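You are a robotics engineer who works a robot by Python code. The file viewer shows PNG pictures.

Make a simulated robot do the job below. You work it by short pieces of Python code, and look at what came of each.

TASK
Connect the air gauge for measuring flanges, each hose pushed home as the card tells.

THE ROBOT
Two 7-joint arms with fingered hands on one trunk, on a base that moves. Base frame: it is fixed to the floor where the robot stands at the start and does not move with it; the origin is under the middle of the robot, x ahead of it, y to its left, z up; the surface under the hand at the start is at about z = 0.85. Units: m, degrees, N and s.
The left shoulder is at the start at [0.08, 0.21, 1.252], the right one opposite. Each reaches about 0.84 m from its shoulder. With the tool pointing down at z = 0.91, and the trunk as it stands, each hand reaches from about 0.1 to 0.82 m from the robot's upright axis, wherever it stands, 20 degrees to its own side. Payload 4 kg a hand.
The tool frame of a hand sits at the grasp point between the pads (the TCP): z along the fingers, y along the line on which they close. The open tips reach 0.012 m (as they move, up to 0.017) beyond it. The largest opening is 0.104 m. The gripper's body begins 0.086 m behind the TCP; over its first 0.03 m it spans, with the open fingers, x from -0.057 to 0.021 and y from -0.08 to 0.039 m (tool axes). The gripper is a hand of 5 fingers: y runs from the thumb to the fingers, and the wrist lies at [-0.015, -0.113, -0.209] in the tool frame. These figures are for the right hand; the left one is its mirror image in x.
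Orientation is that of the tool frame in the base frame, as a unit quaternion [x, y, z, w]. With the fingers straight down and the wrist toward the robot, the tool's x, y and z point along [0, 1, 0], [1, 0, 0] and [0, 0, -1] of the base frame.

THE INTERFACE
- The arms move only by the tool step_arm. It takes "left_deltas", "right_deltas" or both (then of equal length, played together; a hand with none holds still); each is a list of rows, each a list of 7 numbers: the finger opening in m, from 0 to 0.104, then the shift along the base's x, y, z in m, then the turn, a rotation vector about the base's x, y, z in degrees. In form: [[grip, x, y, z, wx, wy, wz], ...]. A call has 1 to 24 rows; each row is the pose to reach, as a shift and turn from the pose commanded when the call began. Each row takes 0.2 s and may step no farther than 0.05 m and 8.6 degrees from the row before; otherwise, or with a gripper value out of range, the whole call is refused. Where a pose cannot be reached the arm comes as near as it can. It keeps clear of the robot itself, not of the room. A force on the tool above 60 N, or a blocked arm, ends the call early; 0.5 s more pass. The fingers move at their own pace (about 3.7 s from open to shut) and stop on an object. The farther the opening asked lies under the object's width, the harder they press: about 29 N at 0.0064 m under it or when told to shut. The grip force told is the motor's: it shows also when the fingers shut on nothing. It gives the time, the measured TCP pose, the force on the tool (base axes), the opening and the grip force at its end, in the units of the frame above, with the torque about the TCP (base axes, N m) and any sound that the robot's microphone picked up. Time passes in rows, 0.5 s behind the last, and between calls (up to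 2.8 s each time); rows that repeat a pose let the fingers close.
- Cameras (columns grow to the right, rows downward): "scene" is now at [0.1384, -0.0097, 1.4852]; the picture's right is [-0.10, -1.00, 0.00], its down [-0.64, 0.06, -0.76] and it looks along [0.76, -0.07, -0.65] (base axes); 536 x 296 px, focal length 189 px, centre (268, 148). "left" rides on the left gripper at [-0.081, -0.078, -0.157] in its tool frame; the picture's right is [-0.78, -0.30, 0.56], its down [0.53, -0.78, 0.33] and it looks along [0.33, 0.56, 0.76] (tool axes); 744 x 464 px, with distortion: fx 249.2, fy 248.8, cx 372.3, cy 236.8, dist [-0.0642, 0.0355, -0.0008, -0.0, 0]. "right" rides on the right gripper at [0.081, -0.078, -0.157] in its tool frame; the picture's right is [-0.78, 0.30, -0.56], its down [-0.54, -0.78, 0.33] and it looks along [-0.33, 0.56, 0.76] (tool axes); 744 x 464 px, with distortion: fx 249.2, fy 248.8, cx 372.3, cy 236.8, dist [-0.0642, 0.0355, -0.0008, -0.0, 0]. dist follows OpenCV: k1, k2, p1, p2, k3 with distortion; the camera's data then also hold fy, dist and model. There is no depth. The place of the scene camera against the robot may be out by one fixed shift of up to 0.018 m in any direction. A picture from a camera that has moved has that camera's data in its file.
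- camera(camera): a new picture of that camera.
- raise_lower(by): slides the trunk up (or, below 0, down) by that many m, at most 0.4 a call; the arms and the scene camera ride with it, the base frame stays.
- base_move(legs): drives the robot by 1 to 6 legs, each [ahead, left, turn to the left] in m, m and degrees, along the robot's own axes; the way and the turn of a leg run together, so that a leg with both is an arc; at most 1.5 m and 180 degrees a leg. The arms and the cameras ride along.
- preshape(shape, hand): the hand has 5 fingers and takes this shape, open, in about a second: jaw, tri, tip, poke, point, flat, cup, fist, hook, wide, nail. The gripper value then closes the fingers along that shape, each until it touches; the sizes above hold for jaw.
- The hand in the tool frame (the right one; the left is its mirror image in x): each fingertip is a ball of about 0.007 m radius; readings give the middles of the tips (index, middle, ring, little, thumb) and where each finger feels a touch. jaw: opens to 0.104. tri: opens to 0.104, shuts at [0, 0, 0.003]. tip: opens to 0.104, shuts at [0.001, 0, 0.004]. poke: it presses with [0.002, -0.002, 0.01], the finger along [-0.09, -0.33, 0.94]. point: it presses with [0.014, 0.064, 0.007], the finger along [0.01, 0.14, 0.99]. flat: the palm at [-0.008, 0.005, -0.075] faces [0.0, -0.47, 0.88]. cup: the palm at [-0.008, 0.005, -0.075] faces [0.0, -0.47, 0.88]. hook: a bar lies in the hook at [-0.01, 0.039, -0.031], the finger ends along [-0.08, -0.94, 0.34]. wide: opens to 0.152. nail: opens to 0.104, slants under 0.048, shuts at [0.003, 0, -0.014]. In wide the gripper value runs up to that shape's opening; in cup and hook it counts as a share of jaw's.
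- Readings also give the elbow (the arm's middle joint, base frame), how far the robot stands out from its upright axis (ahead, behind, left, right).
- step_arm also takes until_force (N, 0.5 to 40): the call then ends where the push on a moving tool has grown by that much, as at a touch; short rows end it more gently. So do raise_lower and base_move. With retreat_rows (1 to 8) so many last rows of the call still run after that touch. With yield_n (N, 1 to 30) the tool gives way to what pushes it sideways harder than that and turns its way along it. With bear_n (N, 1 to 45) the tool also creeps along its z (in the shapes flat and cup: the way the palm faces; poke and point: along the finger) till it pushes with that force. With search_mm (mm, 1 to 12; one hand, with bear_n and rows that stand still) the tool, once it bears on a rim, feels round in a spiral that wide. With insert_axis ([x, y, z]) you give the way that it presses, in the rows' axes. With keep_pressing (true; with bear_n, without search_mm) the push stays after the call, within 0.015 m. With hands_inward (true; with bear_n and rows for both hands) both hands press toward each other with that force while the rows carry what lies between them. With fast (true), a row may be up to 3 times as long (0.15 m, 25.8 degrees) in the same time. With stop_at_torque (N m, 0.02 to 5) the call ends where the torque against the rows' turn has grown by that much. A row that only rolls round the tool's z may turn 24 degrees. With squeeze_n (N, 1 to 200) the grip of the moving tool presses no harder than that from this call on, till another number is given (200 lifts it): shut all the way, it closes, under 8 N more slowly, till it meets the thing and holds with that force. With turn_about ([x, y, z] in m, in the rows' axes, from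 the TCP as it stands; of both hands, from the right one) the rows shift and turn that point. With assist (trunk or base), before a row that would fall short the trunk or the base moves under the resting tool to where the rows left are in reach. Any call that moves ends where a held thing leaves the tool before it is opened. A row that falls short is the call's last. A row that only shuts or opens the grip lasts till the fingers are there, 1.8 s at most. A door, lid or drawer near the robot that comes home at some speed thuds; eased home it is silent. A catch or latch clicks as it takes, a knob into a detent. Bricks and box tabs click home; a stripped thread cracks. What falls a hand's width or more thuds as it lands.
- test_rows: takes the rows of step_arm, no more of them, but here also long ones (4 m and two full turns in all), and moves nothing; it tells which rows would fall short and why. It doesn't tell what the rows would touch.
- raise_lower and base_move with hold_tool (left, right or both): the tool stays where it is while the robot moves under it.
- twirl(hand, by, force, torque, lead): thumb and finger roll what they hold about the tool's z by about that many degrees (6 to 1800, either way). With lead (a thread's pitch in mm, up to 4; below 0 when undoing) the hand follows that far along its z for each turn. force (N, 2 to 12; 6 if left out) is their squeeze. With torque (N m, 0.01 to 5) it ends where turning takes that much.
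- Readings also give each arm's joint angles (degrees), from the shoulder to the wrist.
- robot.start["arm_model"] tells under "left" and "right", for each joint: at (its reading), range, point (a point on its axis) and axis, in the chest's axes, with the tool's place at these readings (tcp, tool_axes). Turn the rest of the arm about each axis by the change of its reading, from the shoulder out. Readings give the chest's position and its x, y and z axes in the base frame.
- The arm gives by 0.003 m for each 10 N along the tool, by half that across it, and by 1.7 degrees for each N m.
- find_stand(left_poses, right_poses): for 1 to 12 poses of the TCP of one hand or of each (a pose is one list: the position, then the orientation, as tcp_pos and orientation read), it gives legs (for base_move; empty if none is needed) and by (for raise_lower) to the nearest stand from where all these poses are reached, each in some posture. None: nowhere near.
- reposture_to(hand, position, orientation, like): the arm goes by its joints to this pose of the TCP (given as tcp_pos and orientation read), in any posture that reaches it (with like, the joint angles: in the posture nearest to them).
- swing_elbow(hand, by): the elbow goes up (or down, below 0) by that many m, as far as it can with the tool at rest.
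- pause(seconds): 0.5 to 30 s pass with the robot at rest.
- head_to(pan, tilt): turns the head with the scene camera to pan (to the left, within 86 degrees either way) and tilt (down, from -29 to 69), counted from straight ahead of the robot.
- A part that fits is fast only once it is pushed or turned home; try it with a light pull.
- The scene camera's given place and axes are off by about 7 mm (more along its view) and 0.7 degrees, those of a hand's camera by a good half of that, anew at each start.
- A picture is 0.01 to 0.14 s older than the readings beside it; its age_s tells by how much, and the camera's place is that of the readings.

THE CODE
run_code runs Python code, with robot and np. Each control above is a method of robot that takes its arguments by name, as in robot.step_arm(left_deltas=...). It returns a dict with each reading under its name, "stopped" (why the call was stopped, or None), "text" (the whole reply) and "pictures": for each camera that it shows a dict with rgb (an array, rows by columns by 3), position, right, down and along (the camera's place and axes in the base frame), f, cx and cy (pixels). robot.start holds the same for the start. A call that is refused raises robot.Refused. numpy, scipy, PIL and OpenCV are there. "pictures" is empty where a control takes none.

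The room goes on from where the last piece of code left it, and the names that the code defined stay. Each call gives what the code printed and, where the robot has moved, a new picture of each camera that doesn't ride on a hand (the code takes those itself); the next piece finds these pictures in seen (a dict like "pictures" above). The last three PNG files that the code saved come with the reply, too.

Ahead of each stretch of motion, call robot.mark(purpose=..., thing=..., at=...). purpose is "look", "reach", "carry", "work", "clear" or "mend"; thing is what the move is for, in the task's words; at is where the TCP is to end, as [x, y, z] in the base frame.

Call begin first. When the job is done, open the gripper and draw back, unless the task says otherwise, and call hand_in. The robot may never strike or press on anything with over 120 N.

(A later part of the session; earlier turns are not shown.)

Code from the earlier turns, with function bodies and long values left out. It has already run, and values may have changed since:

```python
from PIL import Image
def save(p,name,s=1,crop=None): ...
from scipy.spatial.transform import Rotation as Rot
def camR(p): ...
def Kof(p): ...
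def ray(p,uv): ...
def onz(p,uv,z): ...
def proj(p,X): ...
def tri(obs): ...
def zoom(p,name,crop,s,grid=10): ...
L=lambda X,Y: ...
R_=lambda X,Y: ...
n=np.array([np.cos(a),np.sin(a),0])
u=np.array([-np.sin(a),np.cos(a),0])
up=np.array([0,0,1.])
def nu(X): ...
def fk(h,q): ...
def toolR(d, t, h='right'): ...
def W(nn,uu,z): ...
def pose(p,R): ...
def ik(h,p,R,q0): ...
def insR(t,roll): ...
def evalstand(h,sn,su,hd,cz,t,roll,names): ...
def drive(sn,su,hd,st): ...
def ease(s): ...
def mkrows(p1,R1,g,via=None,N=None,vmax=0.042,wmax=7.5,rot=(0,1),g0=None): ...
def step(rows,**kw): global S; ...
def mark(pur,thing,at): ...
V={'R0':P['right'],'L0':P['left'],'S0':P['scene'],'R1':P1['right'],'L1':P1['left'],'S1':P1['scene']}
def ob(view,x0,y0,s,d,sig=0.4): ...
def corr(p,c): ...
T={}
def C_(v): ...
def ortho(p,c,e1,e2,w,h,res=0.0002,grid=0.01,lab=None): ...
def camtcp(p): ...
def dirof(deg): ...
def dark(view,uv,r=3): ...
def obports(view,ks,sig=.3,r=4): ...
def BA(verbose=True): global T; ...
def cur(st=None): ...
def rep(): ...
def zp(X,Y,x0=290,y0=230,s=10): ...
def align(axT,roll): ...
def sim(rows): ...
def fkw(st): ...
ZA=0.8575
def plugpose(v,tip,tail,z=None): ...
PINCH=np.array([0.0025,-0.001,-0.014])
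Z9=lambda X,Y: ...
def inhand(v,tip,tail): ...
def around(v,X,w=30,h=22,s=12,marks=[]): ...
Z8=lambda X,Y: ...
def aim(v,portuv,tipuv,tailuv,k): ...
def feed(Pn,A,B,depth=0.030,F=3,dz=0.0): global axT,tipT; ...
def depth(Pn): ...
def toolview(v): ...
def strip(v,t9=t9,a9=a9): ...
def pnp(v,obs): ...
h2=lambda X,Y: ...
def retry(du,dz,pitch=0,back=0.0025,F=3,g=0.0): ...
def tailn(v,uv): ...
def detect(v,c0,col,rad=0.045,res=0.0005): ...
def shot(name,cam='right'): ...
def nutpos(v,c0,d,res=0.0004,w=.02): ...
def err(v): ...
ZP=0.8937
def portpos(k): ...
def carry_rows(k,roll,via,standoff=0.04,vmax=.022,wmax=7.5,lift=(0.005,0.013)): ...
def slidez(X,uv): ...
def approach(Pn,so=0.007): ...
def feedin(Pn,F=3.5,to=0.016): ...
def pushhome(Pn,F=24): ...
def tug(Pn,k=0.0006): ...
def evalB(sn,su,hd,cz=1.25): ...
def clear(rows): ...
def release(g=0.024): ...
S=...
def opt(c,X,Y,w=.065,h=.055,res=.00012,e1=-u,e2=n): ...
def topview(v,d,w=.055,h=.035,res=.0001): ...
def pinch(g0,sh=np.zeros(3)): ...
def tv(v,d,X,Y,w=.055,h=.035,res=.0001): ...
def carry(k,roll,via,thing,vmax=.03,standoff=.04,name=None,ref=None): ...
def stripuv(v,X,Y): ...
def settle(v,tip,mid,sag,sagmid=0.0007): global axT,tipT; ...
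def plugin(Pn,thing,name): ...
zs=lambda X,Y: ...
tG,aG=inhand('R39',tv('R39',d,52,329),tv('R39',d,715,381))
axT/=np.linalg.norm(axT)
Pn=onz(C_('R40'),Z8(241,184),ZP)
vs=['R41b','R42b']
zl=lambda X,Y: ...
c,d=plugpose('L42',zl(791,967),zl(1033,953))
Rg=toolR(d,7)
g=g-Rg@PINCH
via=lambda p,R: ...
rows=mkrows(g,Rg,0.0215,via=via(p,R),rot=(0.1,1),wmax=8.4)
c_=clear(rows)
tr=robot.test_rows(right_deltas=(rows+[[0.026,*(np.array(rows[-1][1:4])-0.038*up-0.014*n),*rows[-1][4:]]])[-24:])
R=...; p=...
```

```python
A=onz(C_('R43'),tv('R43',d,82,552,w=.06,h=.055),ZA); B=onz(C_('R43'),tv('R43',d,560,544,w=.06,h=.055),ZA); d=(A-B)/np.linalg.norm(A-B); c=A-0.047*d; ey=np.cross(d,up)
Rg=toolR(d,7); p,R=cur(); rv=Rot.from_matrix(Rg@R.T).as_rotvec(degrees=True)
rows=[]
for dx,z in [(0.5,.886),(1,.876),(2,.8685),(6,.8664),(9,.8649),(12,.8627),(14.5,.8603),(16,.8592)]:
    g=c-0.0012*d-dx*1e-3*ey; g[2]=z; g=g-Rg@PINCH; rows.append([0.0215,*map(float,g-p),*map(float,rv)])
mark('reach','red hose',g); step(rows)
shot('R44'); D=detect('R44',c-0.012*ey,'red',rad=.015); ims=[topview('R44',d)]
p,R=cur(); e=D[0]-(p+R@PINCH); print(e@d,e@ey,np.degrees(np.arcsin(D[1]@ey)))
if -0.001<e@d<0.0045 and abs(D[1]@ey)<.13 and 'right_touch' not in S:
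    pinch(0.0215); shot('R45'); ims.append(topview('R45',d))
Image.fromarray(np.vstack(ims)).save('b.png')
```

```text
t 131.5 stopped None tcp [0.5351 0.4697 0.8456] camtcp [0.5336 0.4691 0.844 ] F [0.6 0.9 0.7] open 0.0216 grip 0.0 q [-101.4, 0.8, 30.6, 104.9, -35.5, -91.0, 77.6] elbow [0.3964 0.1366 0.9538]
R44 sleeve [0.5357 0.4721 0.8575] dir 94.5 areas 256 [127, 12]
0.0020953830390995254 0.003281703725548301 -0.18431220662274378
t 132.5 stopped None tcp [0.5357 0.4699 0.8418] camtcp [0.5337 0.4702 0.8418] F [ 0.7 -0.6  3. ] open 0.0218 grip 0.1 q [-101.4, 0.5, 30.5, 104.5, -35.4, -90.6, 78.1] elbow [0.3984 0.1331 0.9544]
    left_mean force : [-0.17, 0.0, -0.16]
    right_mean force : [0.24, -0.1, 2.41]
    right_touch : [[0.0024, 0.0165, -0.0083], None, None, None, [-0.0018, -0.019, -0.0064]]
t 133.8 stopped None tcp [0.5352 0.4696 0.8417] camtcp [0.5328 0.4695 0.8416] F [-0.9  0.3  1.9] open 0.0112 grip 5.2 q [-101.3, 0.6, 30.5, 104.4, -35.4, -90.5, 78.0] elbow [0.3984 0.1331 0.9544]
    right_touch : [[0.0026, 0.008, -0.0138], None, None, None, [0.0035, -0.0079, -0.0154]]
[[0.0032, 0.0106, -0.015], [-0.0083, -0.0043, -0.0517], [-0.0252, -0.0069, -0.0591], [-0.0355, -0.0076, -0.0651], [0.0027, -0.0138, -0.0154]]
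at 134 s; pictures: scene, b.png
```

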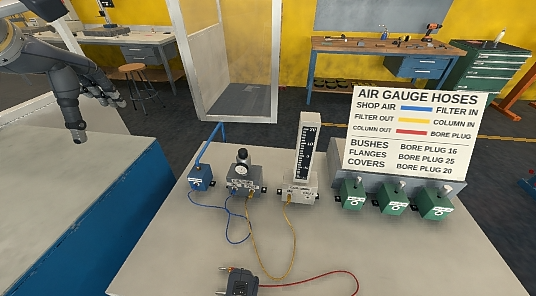

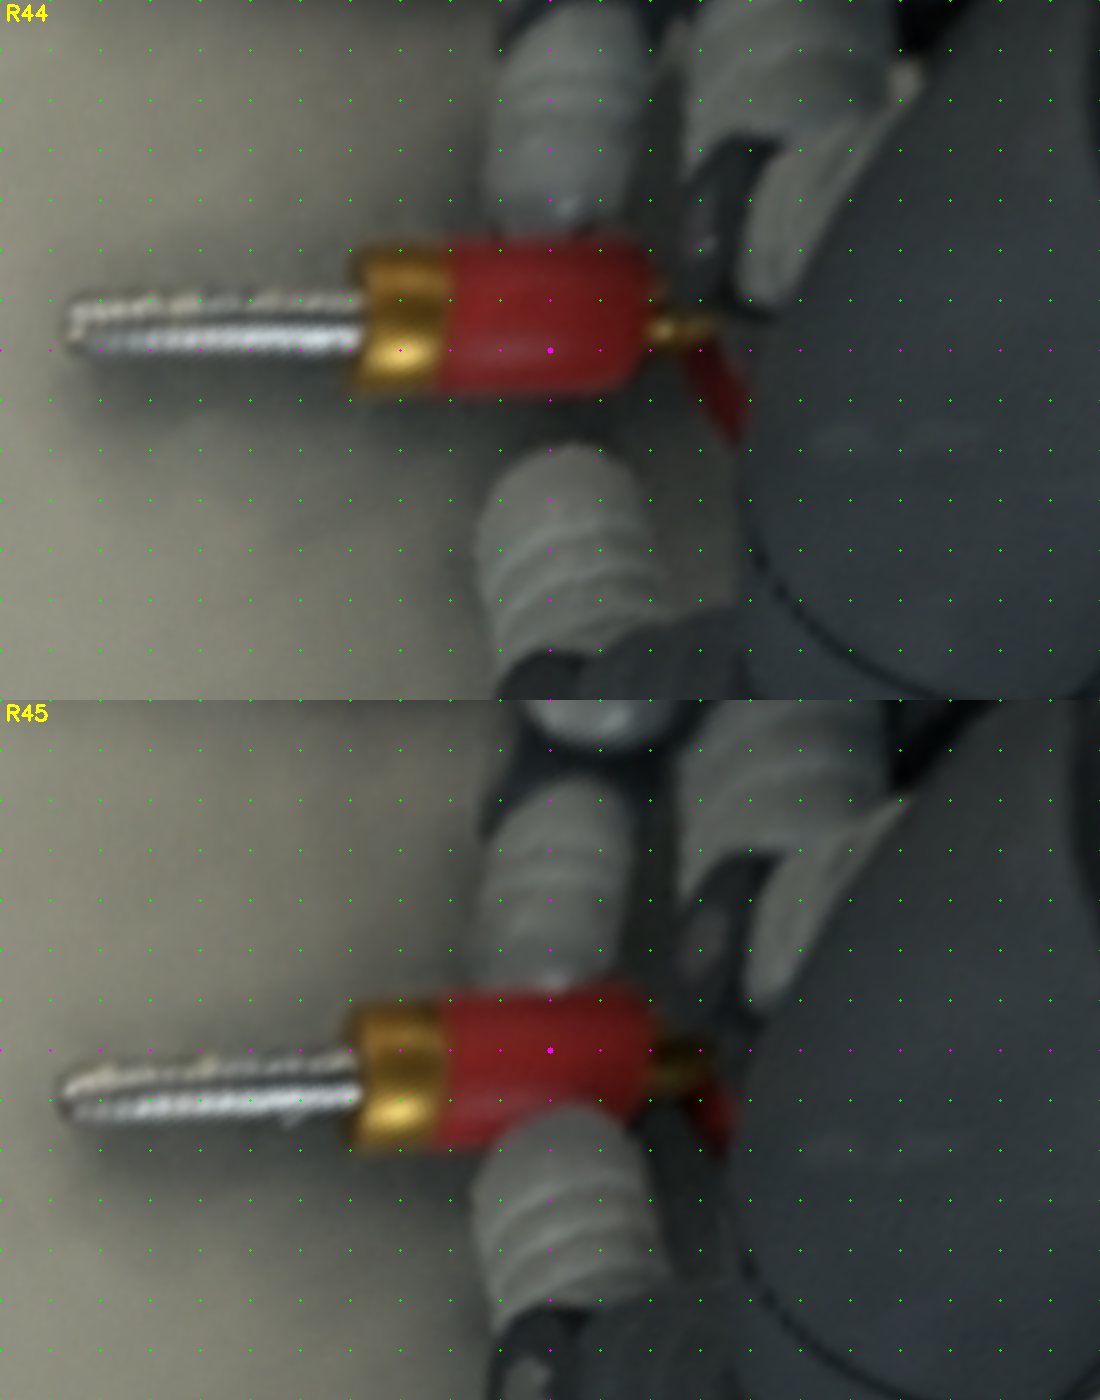

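```python
tG,aG=inhand('R45',tv('R45',d,58,398),tv('R45',d,714,358)); tipT=tG+[0,0,0.0018]; axT=aG+np.array([0,0,.015]); axT/=np.linalg.norm(axT)
p0,R0=cur(); Ri=align(axT,25); pp=portpos('pC')-0.04*n-Ri@tipT
cps=np.array([p0+0.014*up,W(.56,.46,1.02),W(.69,.05,1.04),W(.71,-.16,.93),pp])
def bez(cps,s):
    c=cps.copy()
    while len(c)>1: c=c[:-1]*(1-s)+c[1:]*s
    return c[0]
cv_=np.array([bez(cps,s) for s in np.linspace(0,1,400)]); al=np.r_[0,np.cumsum(np.linalg.norm(np.diff(cv_,axis=0),axis=1))]; print('length',al[-1])
M=22; w=np.minimum(np.minimum(np.arange(1,M+1)+1,(M-np.arange(M))+.3),4.0); ss=np.cumsum(w)/w.sum()
rv=Rot.from_matrix(Ri@R0.T).as_rotvec(degrees=True)
rows=[[0.0,0,0,z,0,0,0] for z in (0.007,0.015)]+[[0.0,*[float(np.interp(s*al[-1],al,cv_[:,k])-p0[k]) for k in range(3)],*map(float,rv*(1-(1-s)**1.3))] for s in ss]
print(np.linalg.norm(np.diff(np.array(rows)[:,1:4],axis=0),axis=1).round(3))
c_=clear(rows+[[0.0,*(np.array(rows[-1][1:4])+0.073*n),*rows[-1][4:]]]); tr=robot.test_rows(right_deltas=(rows+[[0.0,*(np.array(rows[-1][1:4])+0.08*n),*rows[-1][4:]]])[-24:]); print(tr['text'])
if c_>0 and tr['text'].startswith('every row'):
    mark('carry','red hose',pp); step(rows); print(S['right_fingertips'],nu(pp))
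    shot('R46'); save(V['R46'],'r.png',2); zoom(V['R46'],'a.png',(230,190,410,330),8,10); Image.fromarray(np.vstack([strip(v,tG,aG) for v in ['R45','R46']])).save('b.png')
```

```text
z 0.8565 len 0.0662 tip [ 0.0513 -0.0054 -0.0084] axis [ 0.99  -0.062  0.127] tail [-0.0142 -0.0013 -0.0168]
length 0.7530268394438937
[0.008 0.018 0.028 0.038 0.038 0.038 0.038 0.038 0.038 0.038 0.038 0.038
 0.038 0.038 0.038 0.038 0.038 0.038 0.038 0.038 0.031 0.022 0.012]
clearance {'cam': (0.02, 'card', 24), 'wrist': (0.083, 'Cp', 24), 'brk': (0.062, 'Cp', 24), 'mcp': (0.02, 'C', 24), 'thumb': (0.002, 'C', 24), 'little': (0.061, 'C', 24), 'cuff': (0.035, 'Cp', 24)}
right hand would fall short: row 7, 8, 9, 10, 11, 12, 13, 14, 15, 16, 17 (row 7: joint 1, 6 at its end (1 is at the shoulder); short by 0.024 m and 4.0 degrees; another posture of the arm reaches the last pose; with assist the robot looks for a place from which the rows are in reach)
right fingertips at the last pose, as now bent (base frame): [[0.728, -0.448, 0.89], [0.714, -0.444, 0.928], [0.698, -0.436, 0.934], [0.687, -0.432, 0.939], [0.737, -0.428, 0.901]]
at 134 s; pictures: scene
```

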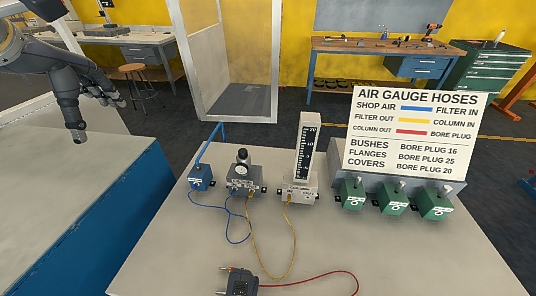

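```python
def arc(h,lean,pw):
    cps=np.array([p0+0.014*up,W(.56,.46,h),W(.69,.05,h+.01),W(.71,-.16,.92),pp])
    cv_=np.array([bez(cps,s) for s in np.linspace(0,1,400)]); al=np.r_[0,np.cumsum(np.linalg.norm(np.diff(cv_,axis=0),axis=1))]
    rows=[[0.0,0,0,z,0,0,0] for z in (0.007,0.015)]
    for s in ss:
        Rr=Rot.from_rotvec(-u*lean*np.sin(np.pi*s**.8),degrees=True)*Rot.from_rotvec(rv*s**pw,degrees=True)
        rows.append([0.0,*[float(np.interp(s*al[-1],al,cv_[:,k])-p0[k]) for k in range(3)],*map(float,Rr.as_rotvec(degrees=True))])
    return rows
good=None
for h,lean,pw in [(.99,18,1.1),(.99,28,1.1),(.96,22,1.2),(.94,20,1.3)]:
    rows=arc(h,lean,pw); Rs=Rot.from_rotvec(np.array(rows)[:,4:],degrees=True); wm=np.degrees((Rs[1:]*Rs[:-1].inv()).magnitude()).max()
    tr=robot.test_rows(right_deltas=(rows+[[0.0,*(np.array(rows[-1][1:4])+0.08*n),*rows[-1][4:]]])[-24:]); print(h,lean,pw,round(wm,1),tr['text'].split('\n')[0])
    if wm<8.5 and tr['text'].startswith('every row') and clear(rows)>0: good=rows; break
if good:
    mark('carry','red hose',pp); step(good); print(S['right_fingertips'],nu(pp))
    shot('R46'); save(V['R46'],'r.png',2); zoom(V['R46'],'a.png',(230,190,410,330),8,10); Image.fromarray(np.vstack([strip(v,tG,aG) for v in ['R45','R46']])).save('b.png')
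```

```text
0.99 18 1.1 6.3 right hand would fall short: row 11, 12, 13, 14, 15, 16, 17, 18, 19, 20, 21, 22, 23, 24 (row 11: the arm would meet the robot's body; short by 0.035 m and 5.0 degrees; another posture of the arm reaches the last pose; with assist the robot looks for a place from which the rows are in reach)
0.99 28 1.1 7.0 every row is in reach
clearance {'cam': (0.068, 'Cp', 23), 'wrist': (0.133, 'Cp', 23), 'brk': (0.106, 'Cp', 23), 'mcp': (0.081, 'C', 23), 'thumb': (0.075, 'C', 23), 'little': (0.134, 'C', 23), 'cuff': (0.106, 'Cp', 23)}
t 139.6 stopped None tcp [ 0.7597 -0.1611  0.8812] camtcp [ 0.7584 -0.1605  0.8807] F [-0.1  0.1  0.6] open 0.0095 grip 5.3 q [-86.5, -56.3, 106.6, 74.2, 41.0, -87.6, 85.3] elbow [ 0.4244 -0.0896  1.0817]
    right_touch : [[0.0032, 0.0055, -0.0139], None, None, None, [0.0034, -0.008, -0.0143]]
[[0.0029, 0.0115, -0.0145], [-0.008, -0.003, -0.0571], [-0.0249, -0.0046, -0.0645], [-0.0369, -0.0062, -0.0699], [0.003, -0.014, -0.0147]] [ 0.7538 -0.1627  0.8802]
at 140 s; pictures: scene, r.png, a.png, b.png
```

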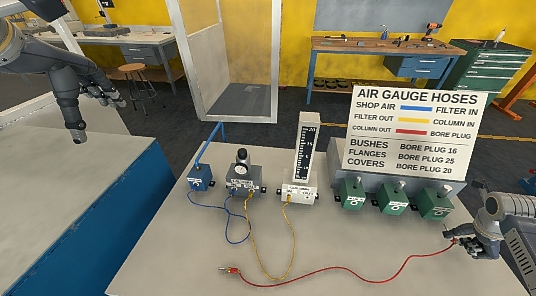

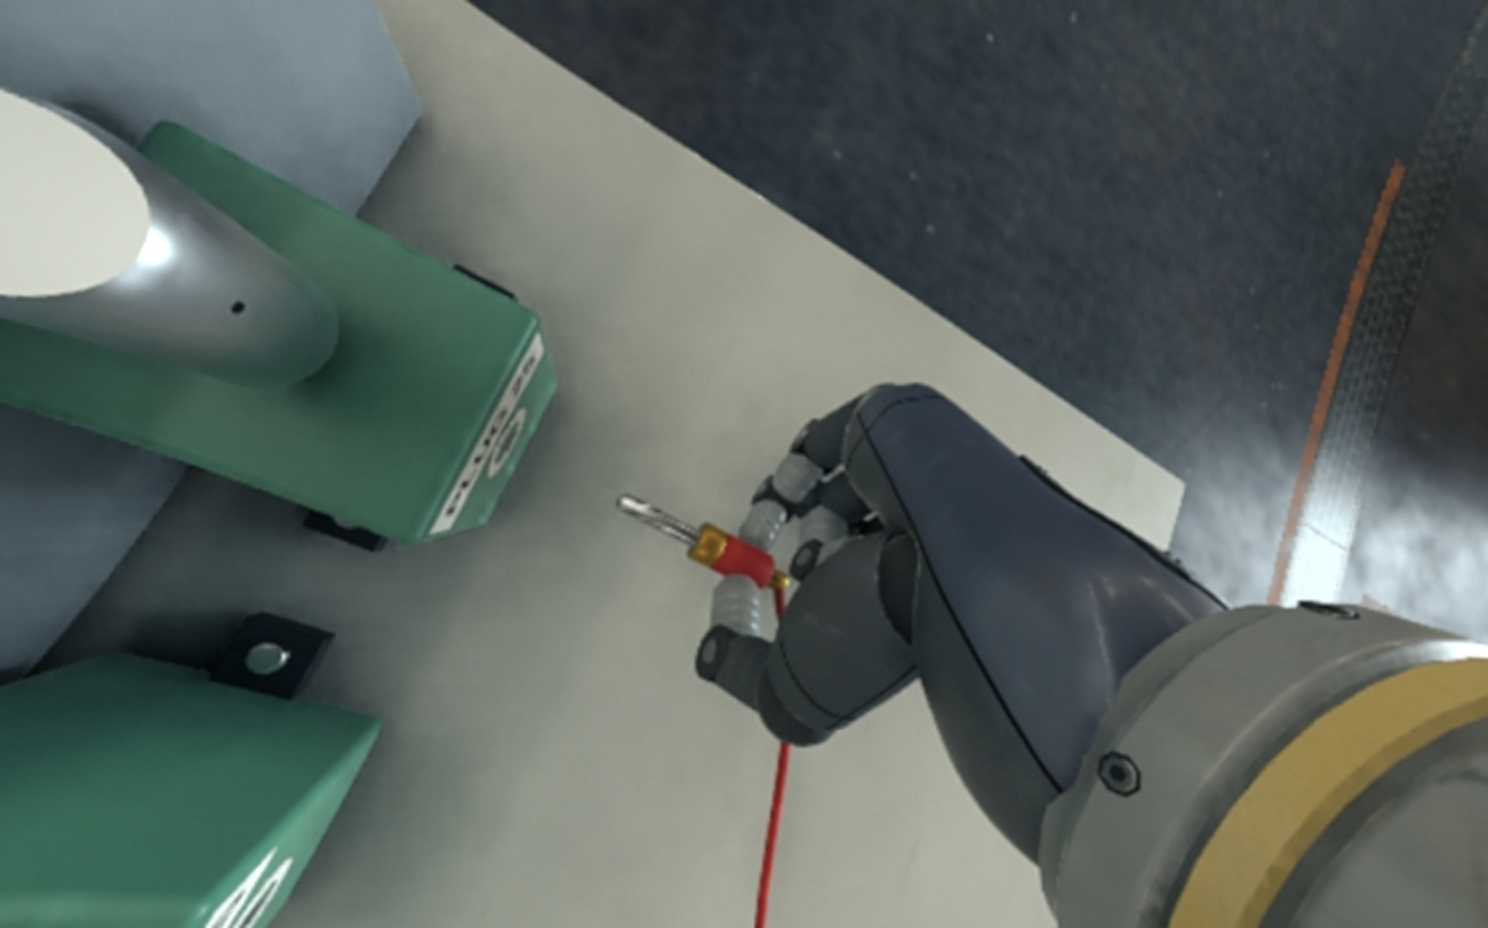

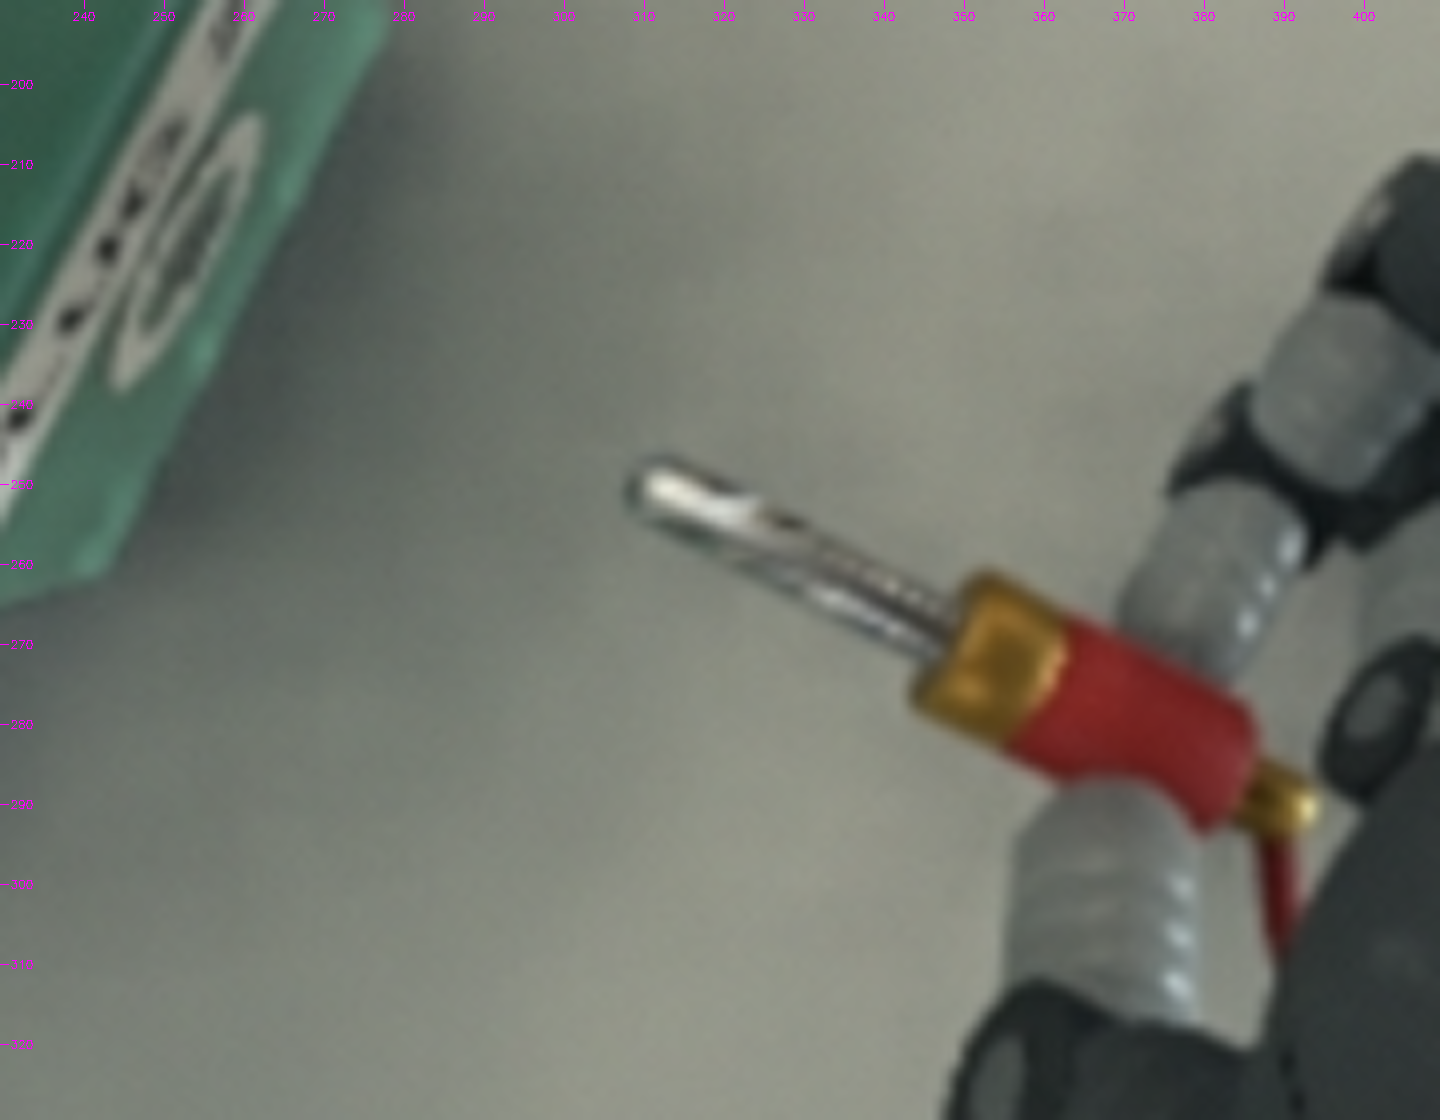

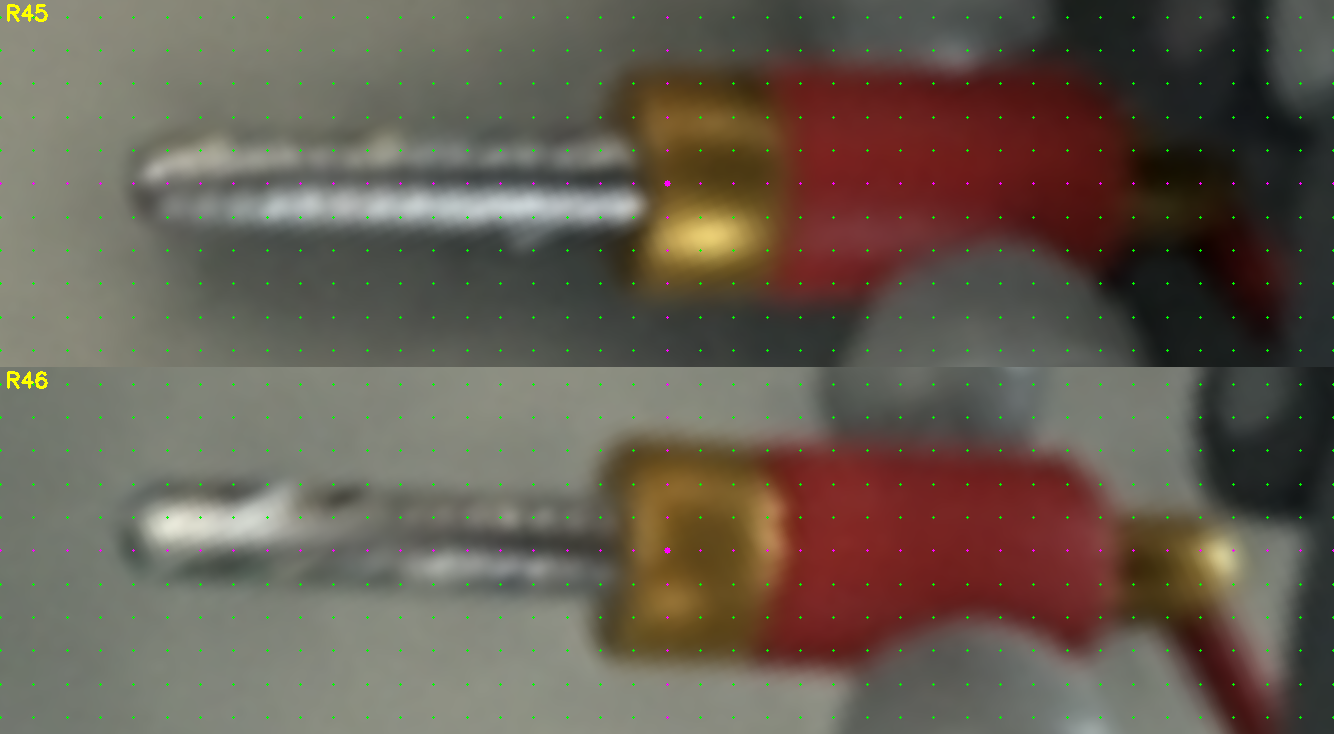

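```python
settle('R46',(120,529),(850,557),0.0006)
Pn=onz(C_('R46'),Z8(186,252),ZP); print(nu(Pn),nu(T['pC'])); depth(Pn)
P11=onz(C_('R11'),Z8(203,310),ZP); P26=onz(C_('R26'),Z8(180,273),ZP)
Image.fromarray(np.vstack([ortho(C_(v),X+0.012*up,-u,up*2,.04,.014,res=.00006,grid=.002,lab=v) for v,X in [('R11',P11),('R26',P26),('R46',Pn)]])).save('a.png')
print(robot.test_rows(right_deltas=[[0.0,*map(float,0.078*n),0,0,0]])['text'])
```

```text
tip moved [0.8 1.6 0.6] axis [ 0.992 -0.022  0.122] [ 0.99  -0.062  0.127]
[ 0.847  -0.1676  0.8937] [ 0.8439 -0.1664  0.8945]
tip rel. port (mm) [-38.1   1.3   1. ] tips [0.0029, 0.0115, -0.0145] [0.003, -0.014, -0.0147]
every row is in reach
right fingertips at the last pose, as now bent (base frame): [[0.727, -0.448, 0.889], [0.71, -0.445, 0.932], [0.694, -0.439, 0.938], [0.682, -0.434, 0.942], [0.736, -0.427, 0.899]]
at 140 s; pictures: scene, a.png
```

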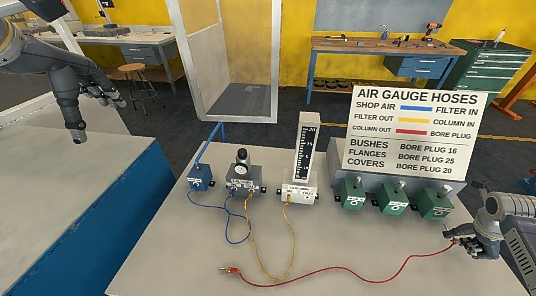

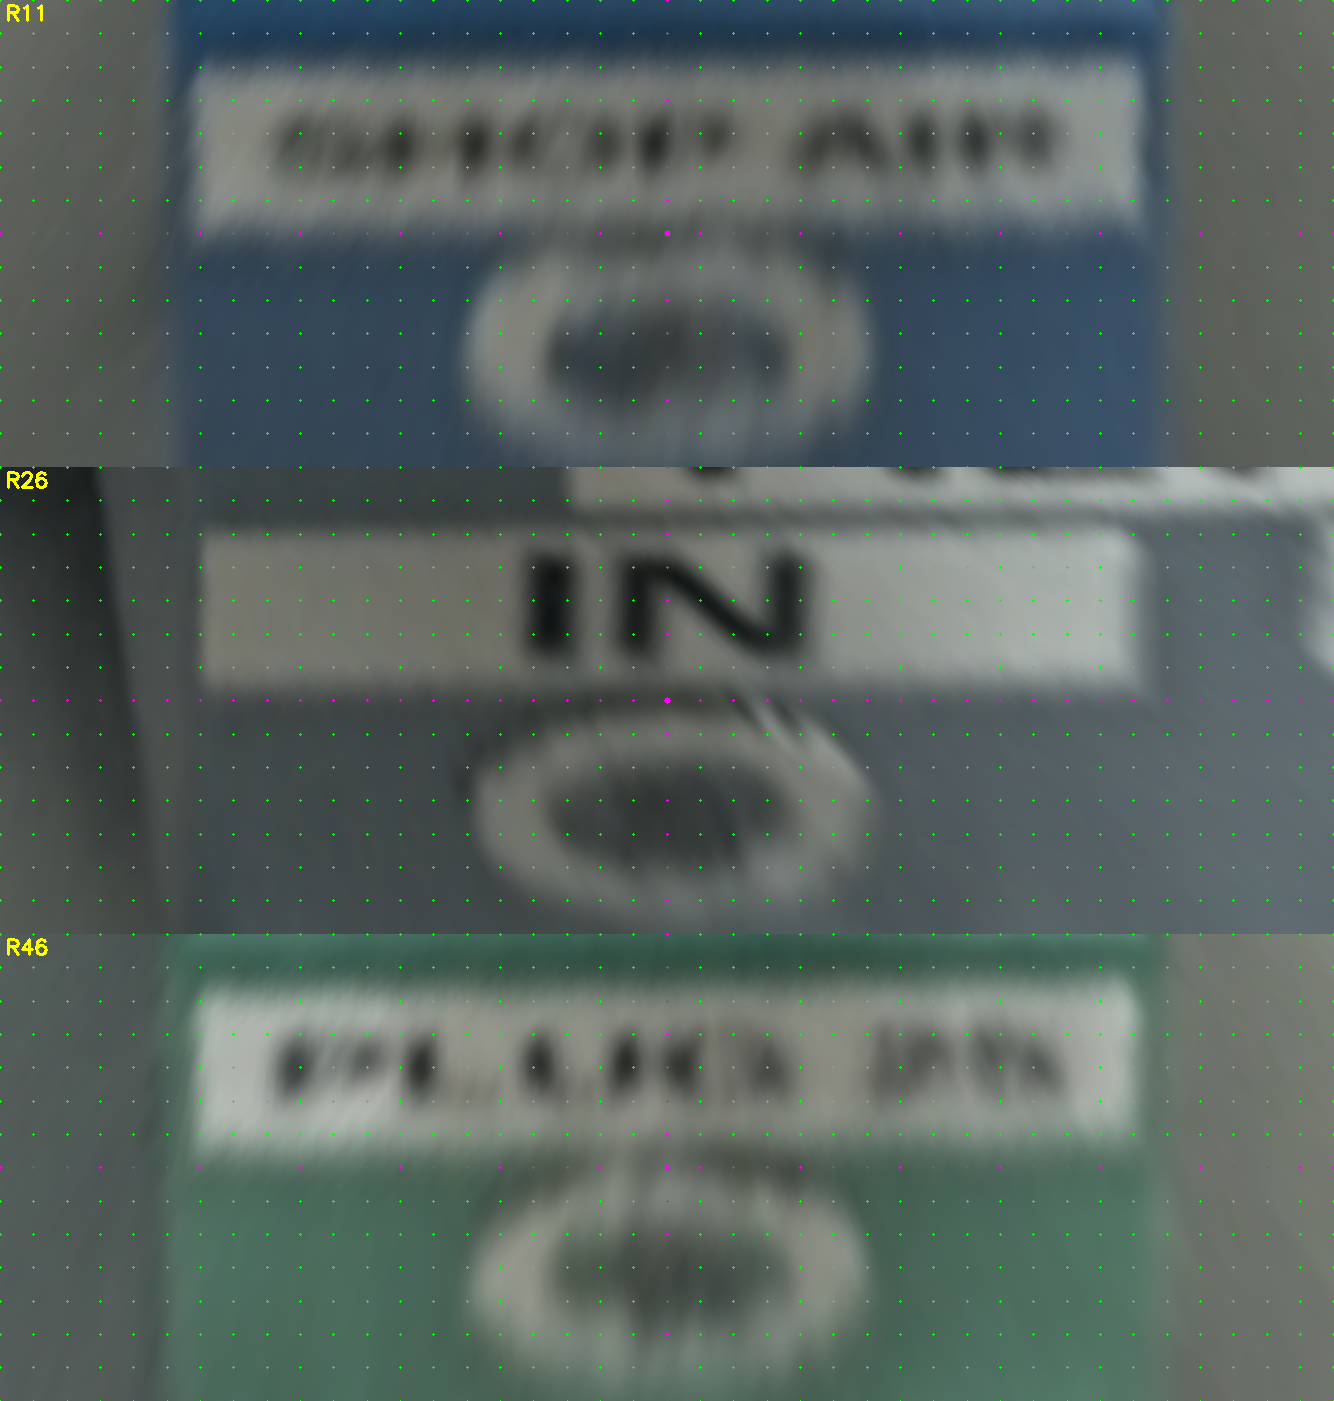

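```python
def pushhome(Pn,F=24):
    dp=depth(Pn); L=0.0285-dp+0.0125
    rows=[[0.0,0,0,0,0,0,0]]+[[0.0,*map(float,s*n),0,0,0] for s in np.linspace(0,L,9)[1:]]
    step(rows,until_force=F,squeeze_n=200); return depth(Pn)
plugin(Pn,'red hose into PLUG 25','R47')
```

```text
t 141.2 stopped None tcp [ 0.7877 -0.1663  0.8792] camtcp [ 0.7865 -0.1674  0.8784] F [ 0.4 -0.6 -0.3] open 0.0095 grip 5.3 q [-92.0, -58.6, 108.1, 67.1, 42.9, -84.4, 82.2] elbow [ 0.4524 -0.0948  1.0915]
    right_touch : [[0.0029, 0.0058, -0.0138], None, None, None, [0.0028, -0.0075, -0.0139]]
tip rel. port (mm) [-9.7 -3.3 -1.2] tips [0.0029, 0.0115, -0.0145] [0.003, -0.014, -0.0147]
t 143.1 stopped stopped in row 6 (right hand): the force on the tool changed by as much as was asked; the commanded pose now lies on the row's line, as far along as the tool got tcp [ 0.8081 -0.1635  0.8795] camtcp [ 0.8087 -0.1644  0.8805] F [-0.3 -0.9  0.1] open 0.0093 grip 5.0 q [-96.3, -60.2, 109.0, 62.9, 43.7, -83.5, 83.0] elbow [ 0.4692 -0.0954  1.0969]
    right_touch : [[0.0025, 0.0055, -0.0136], None, None, None, [0.0031, -0.0084, -0.0151]]
    stopped in row 6 (right hand) : the force on the tool changed by as much as was asked; the commanded pose now lies on the row's line, as far along as the tool got
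tip rel. port (mm) [12.5 -0.3  1. ] tips [0.0029, 0.0115, -0.0145] [0.003, -0.014, -0.0147]
tip rel. port (mm) [12.5 -0.3  1. ] tips [0.0029, 0.0115, -0.0145] [0.003, -0.014, -0.0147]
t 145.4 stopped None tcp [ 0.8309 -0.1623  0.8802] camtcp [ 0.8305 -0.1647  0.8786] F [-14.3   2.2   2.4] open 0.0074 grip 28.8 q [-102.1, -62.4, 110.1, 55.5, 44.9, -81.9, 82.4] elbow [ 0.4989 -0.09    1.1063]
    right_touch : [[0.0039, 0.0067, -0.0148], None, None, None, [-0.0009, -0.0072, -0.016]]
    heard : snap
tip rel. port (mm) [34.3 -0.6 -1.3] tips [0.0039, 0.0095, -0.0143] [0.0, -0.0111, -0.0171]
t 146.3 stopped None tcp [ 0.828  -0.1627  0.8806] camtcp [ 0.8275 -0.1629  0.8802] F [ 5.6 -1.8 -0.1] open 0.0074 grip 29.2 q [-100.1, -61.8, 109.6, 58.3, 44.7, -82.2, 82.4] elbow [ 0.4895 -0.0926  1.1049]
    right_touch : [[0.0042, 0.007, -0.0148], None, None, None, [0.002, -0.0065, -0.0158]]
tip rel. port (mm) [31.3  1.7  0.6] tips [0.0039, 0.0095, -0.0143] [0.0023, -0.0104, -0.0174]
at 146 s; pictures: scene, r.png, b.png, s.png
```

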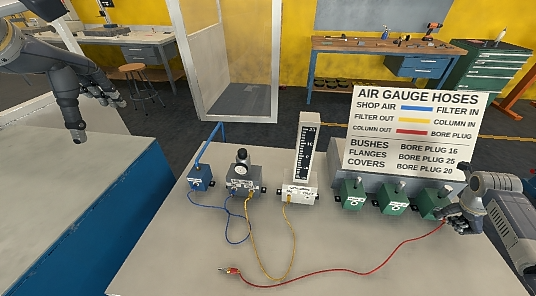

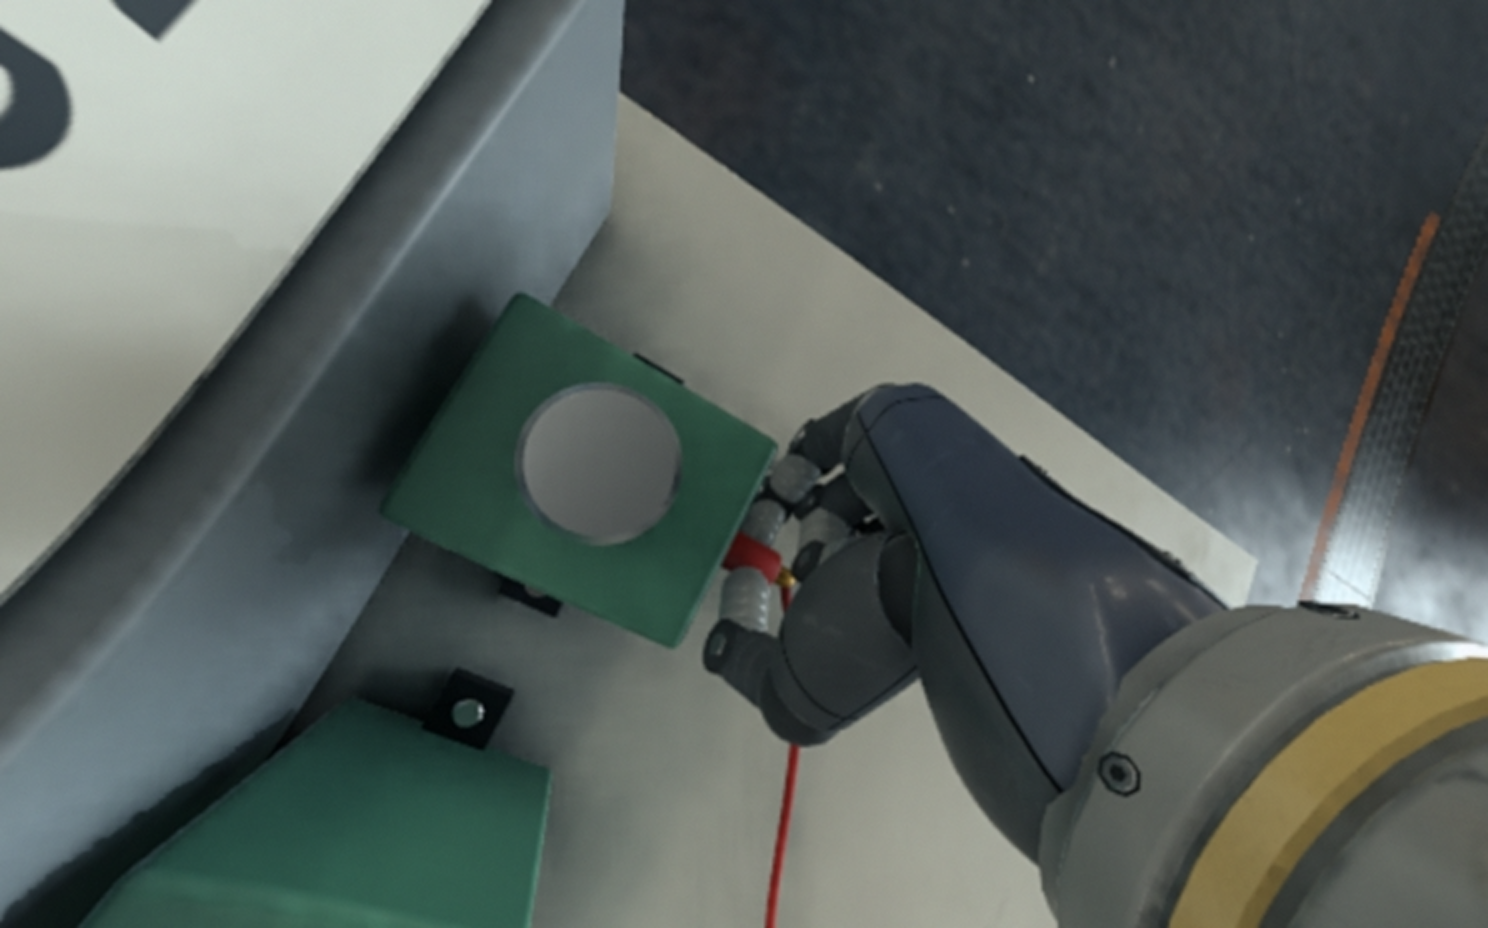

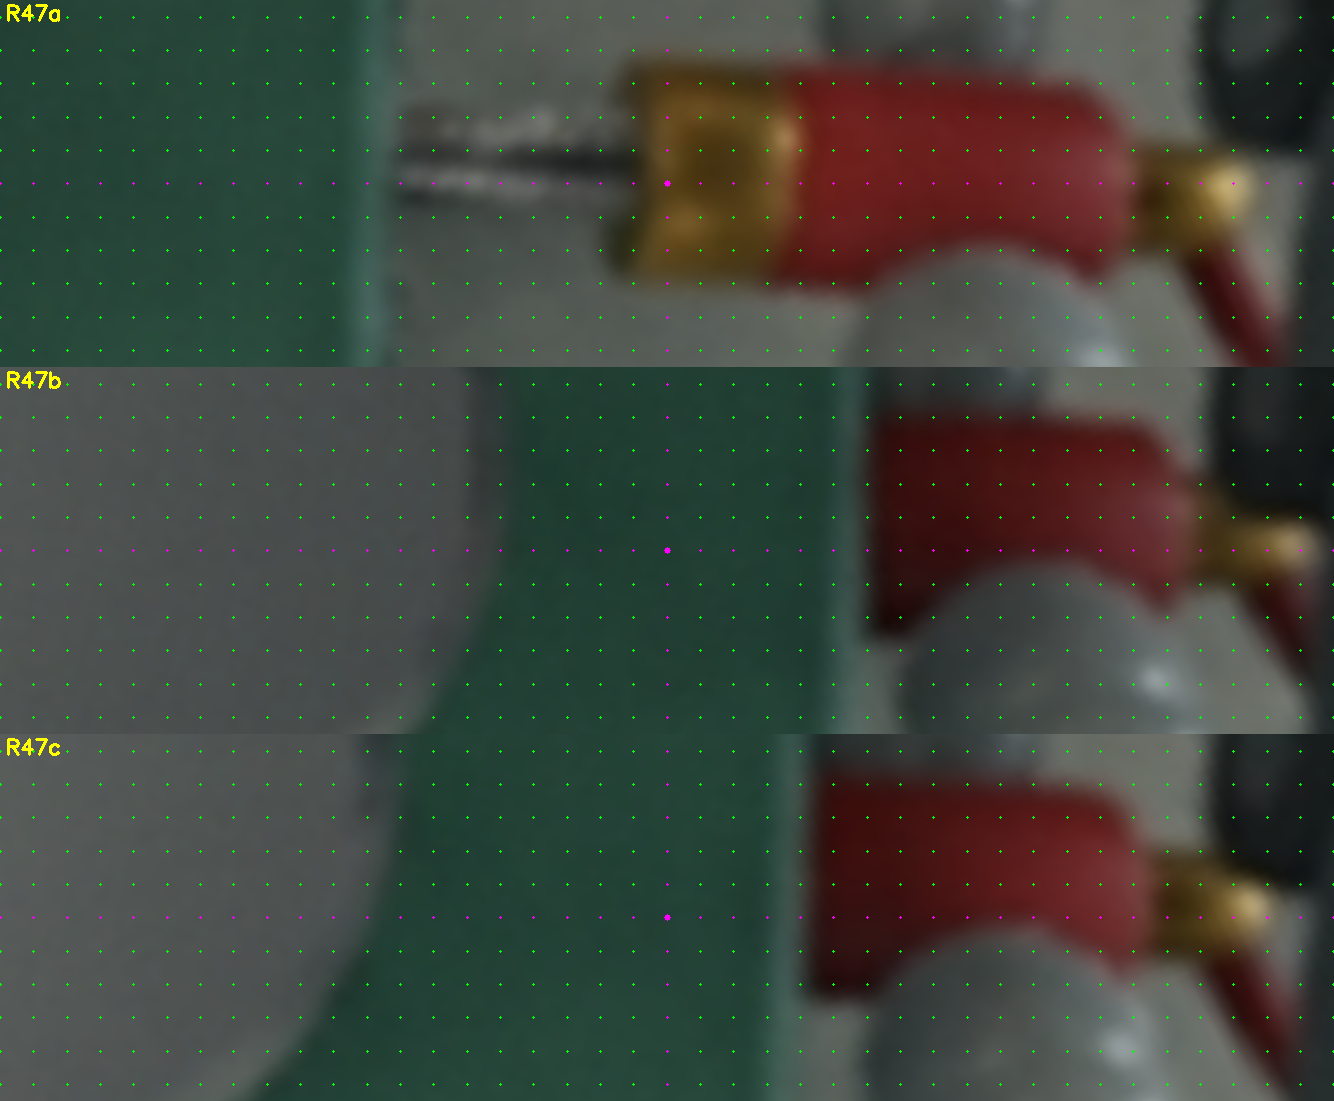

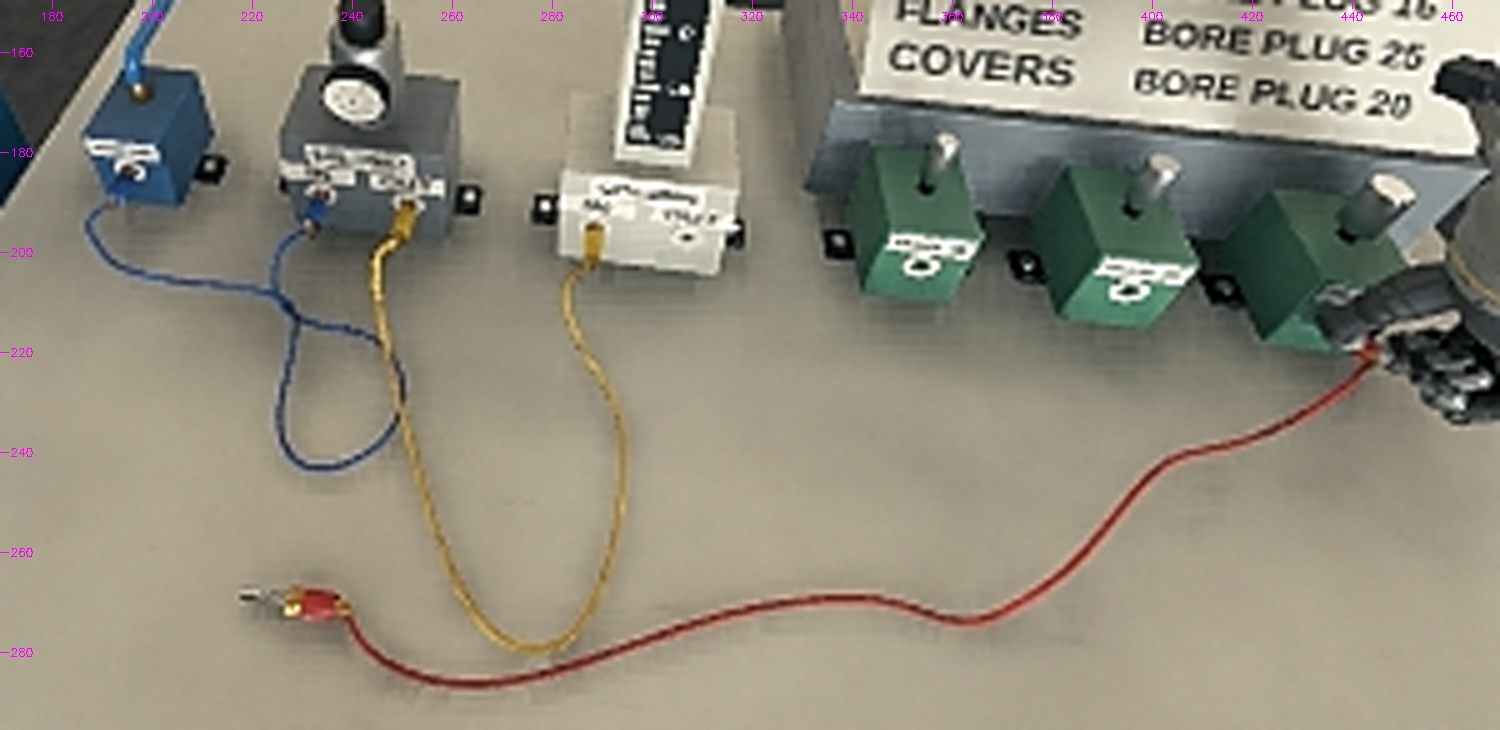

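```python
shot('L48','left'); D=detect('L48',W(.58,.485,0),'red'); c,d=D[0],D[1]
Rg=toolR(d,8); g=c-0.005*d; g[2]=0.893; g=g-Rg@PINCH
def sweep(cps_fn,R1,grip,lean,M=22,r0=0.04,pw=1.0):
    p0,R0=cur(); cps=np.array(cps_fn(p0,R0))
    cv_=np.array([bez(cps,s) for s in np.linspace(0,1,400)]); al=np.r_[0,np.cumsum(np.linalg.norm(np.diff(cv_,axis=0),axis=1))]
    w=np.minimum(np.minimum(np.arange(1,M+1)+.3,(M-np.arange(M))+.3),3.5); ss=np.cumsum(w)/w.sum()
    rv=Rot.from_matrix(R1@R0.T).as_rotvec(degrees=True); rows=[]
    for s in ss:
        sr=float(np.clip((s-r0)/(1-r0),0,1))
        Rr=Rot.from_rotvec(-u*lean*np.sin(np.pi*sr),degrees=True)*Rot.from_rotvec(rv*sr**pw,degrees=True)
        rows.append([grip,*[float(np.interp(s*al[-1],al,cv_[:,k])-p0[k]) for k in range(3)],*map(float,Rr.as_rotvec(degrees=True))])
    return rows
def lim(rows):
    A=np.vstack([np.zeros(7),rows]); Rs=Rot.from_rotvec(A[:,4:],degrees=True)
    return np.linalg.norm(np.diff(A[:,1:4],axis=0),axis=1).max(),np.degrees((Rs[1:]*Rs[:-1].inv()).magnitude()).max()
cf=lambda p,R:[p,p-0.09*R[:,2]-0.04*n,W(.66,-.05,.93),W(.62,.44,.94),g]
good=None
for lean in (0,12,22,30):
    rows=sweep(cf,Rg,0.026,lean); tr=robot.test_rows(right_deltas=rows+[[0.026,*(np.array(rows[-1][1:4])-0.038*up),*rows[-1][4:]]]); l=lim(rows); print(lean,l,tr['text'].split('\n')[0])
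    if tr['text'].startswith('every row') and l[0]<.049 and l[1]<8.5 and clear(rows)>0: good=lean; break
if good is not None:
    mark('clear','red hose',cur()[0]+0.03*up); release()
    mark('reach','red hose',g-0.036*up); step(sweep(cf,Rg,0.026,good))
    shot('R48'); save(V['R48'],'r.png',2); Image.fromarray(topview('R48',d,w=.06)).save('b.png'); detect('R48',c,'red')
```

```text
L48 sleeve [0.5847 0.4836 0.8575] dir 90.5 areas 232 [134, 55]
0 (np.float64(0.03709136115983635), np.float64(4.8847938876105115)) every row is in reach
clearance {'cam': (0.027, 'card', 0), 'wrist': (0.097, 'Cp', 0), 'brk': (0.075, 'Cp', 0), 'mcp': (0.026, 'C', 0), 'thumb': (0.011, 'C', 0), 'little': (0.066, 'C', 0), 'cuff': (0.046, 'Cp', 0)}
t 147.8 stopped None tcp [ 0.8292 -0.1629  0.8806] camtcp [ 0.8263 -0.1625  0.8788] F [ 0.6 -0.2  0.3] open 0.0245 grip 0.0 q [-100.5, -61.9, 109.7, 57.8, 44.8, -82.2, 82.3] elbow [ 0.4924 -0.0956  1.1056]
t 152.7 stopped None tcp [0.5849 0.4799 0.8819] camtcp [0.5841 0.4795 0.881 ] F [0.4 0.3 0.1] open 0.0266 grip 0.0 q [-88.7, 8.7, 29.5, 105.2, -36.9, -91.5, 67.0] elbow [0.3824 0.1787 0.9547]
R48 sleeve [0.583  0.4843 0.8575] dir 91.0 areas 260 [130, 15]
at 153 s; pictures: scene, r.png, b.png
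```

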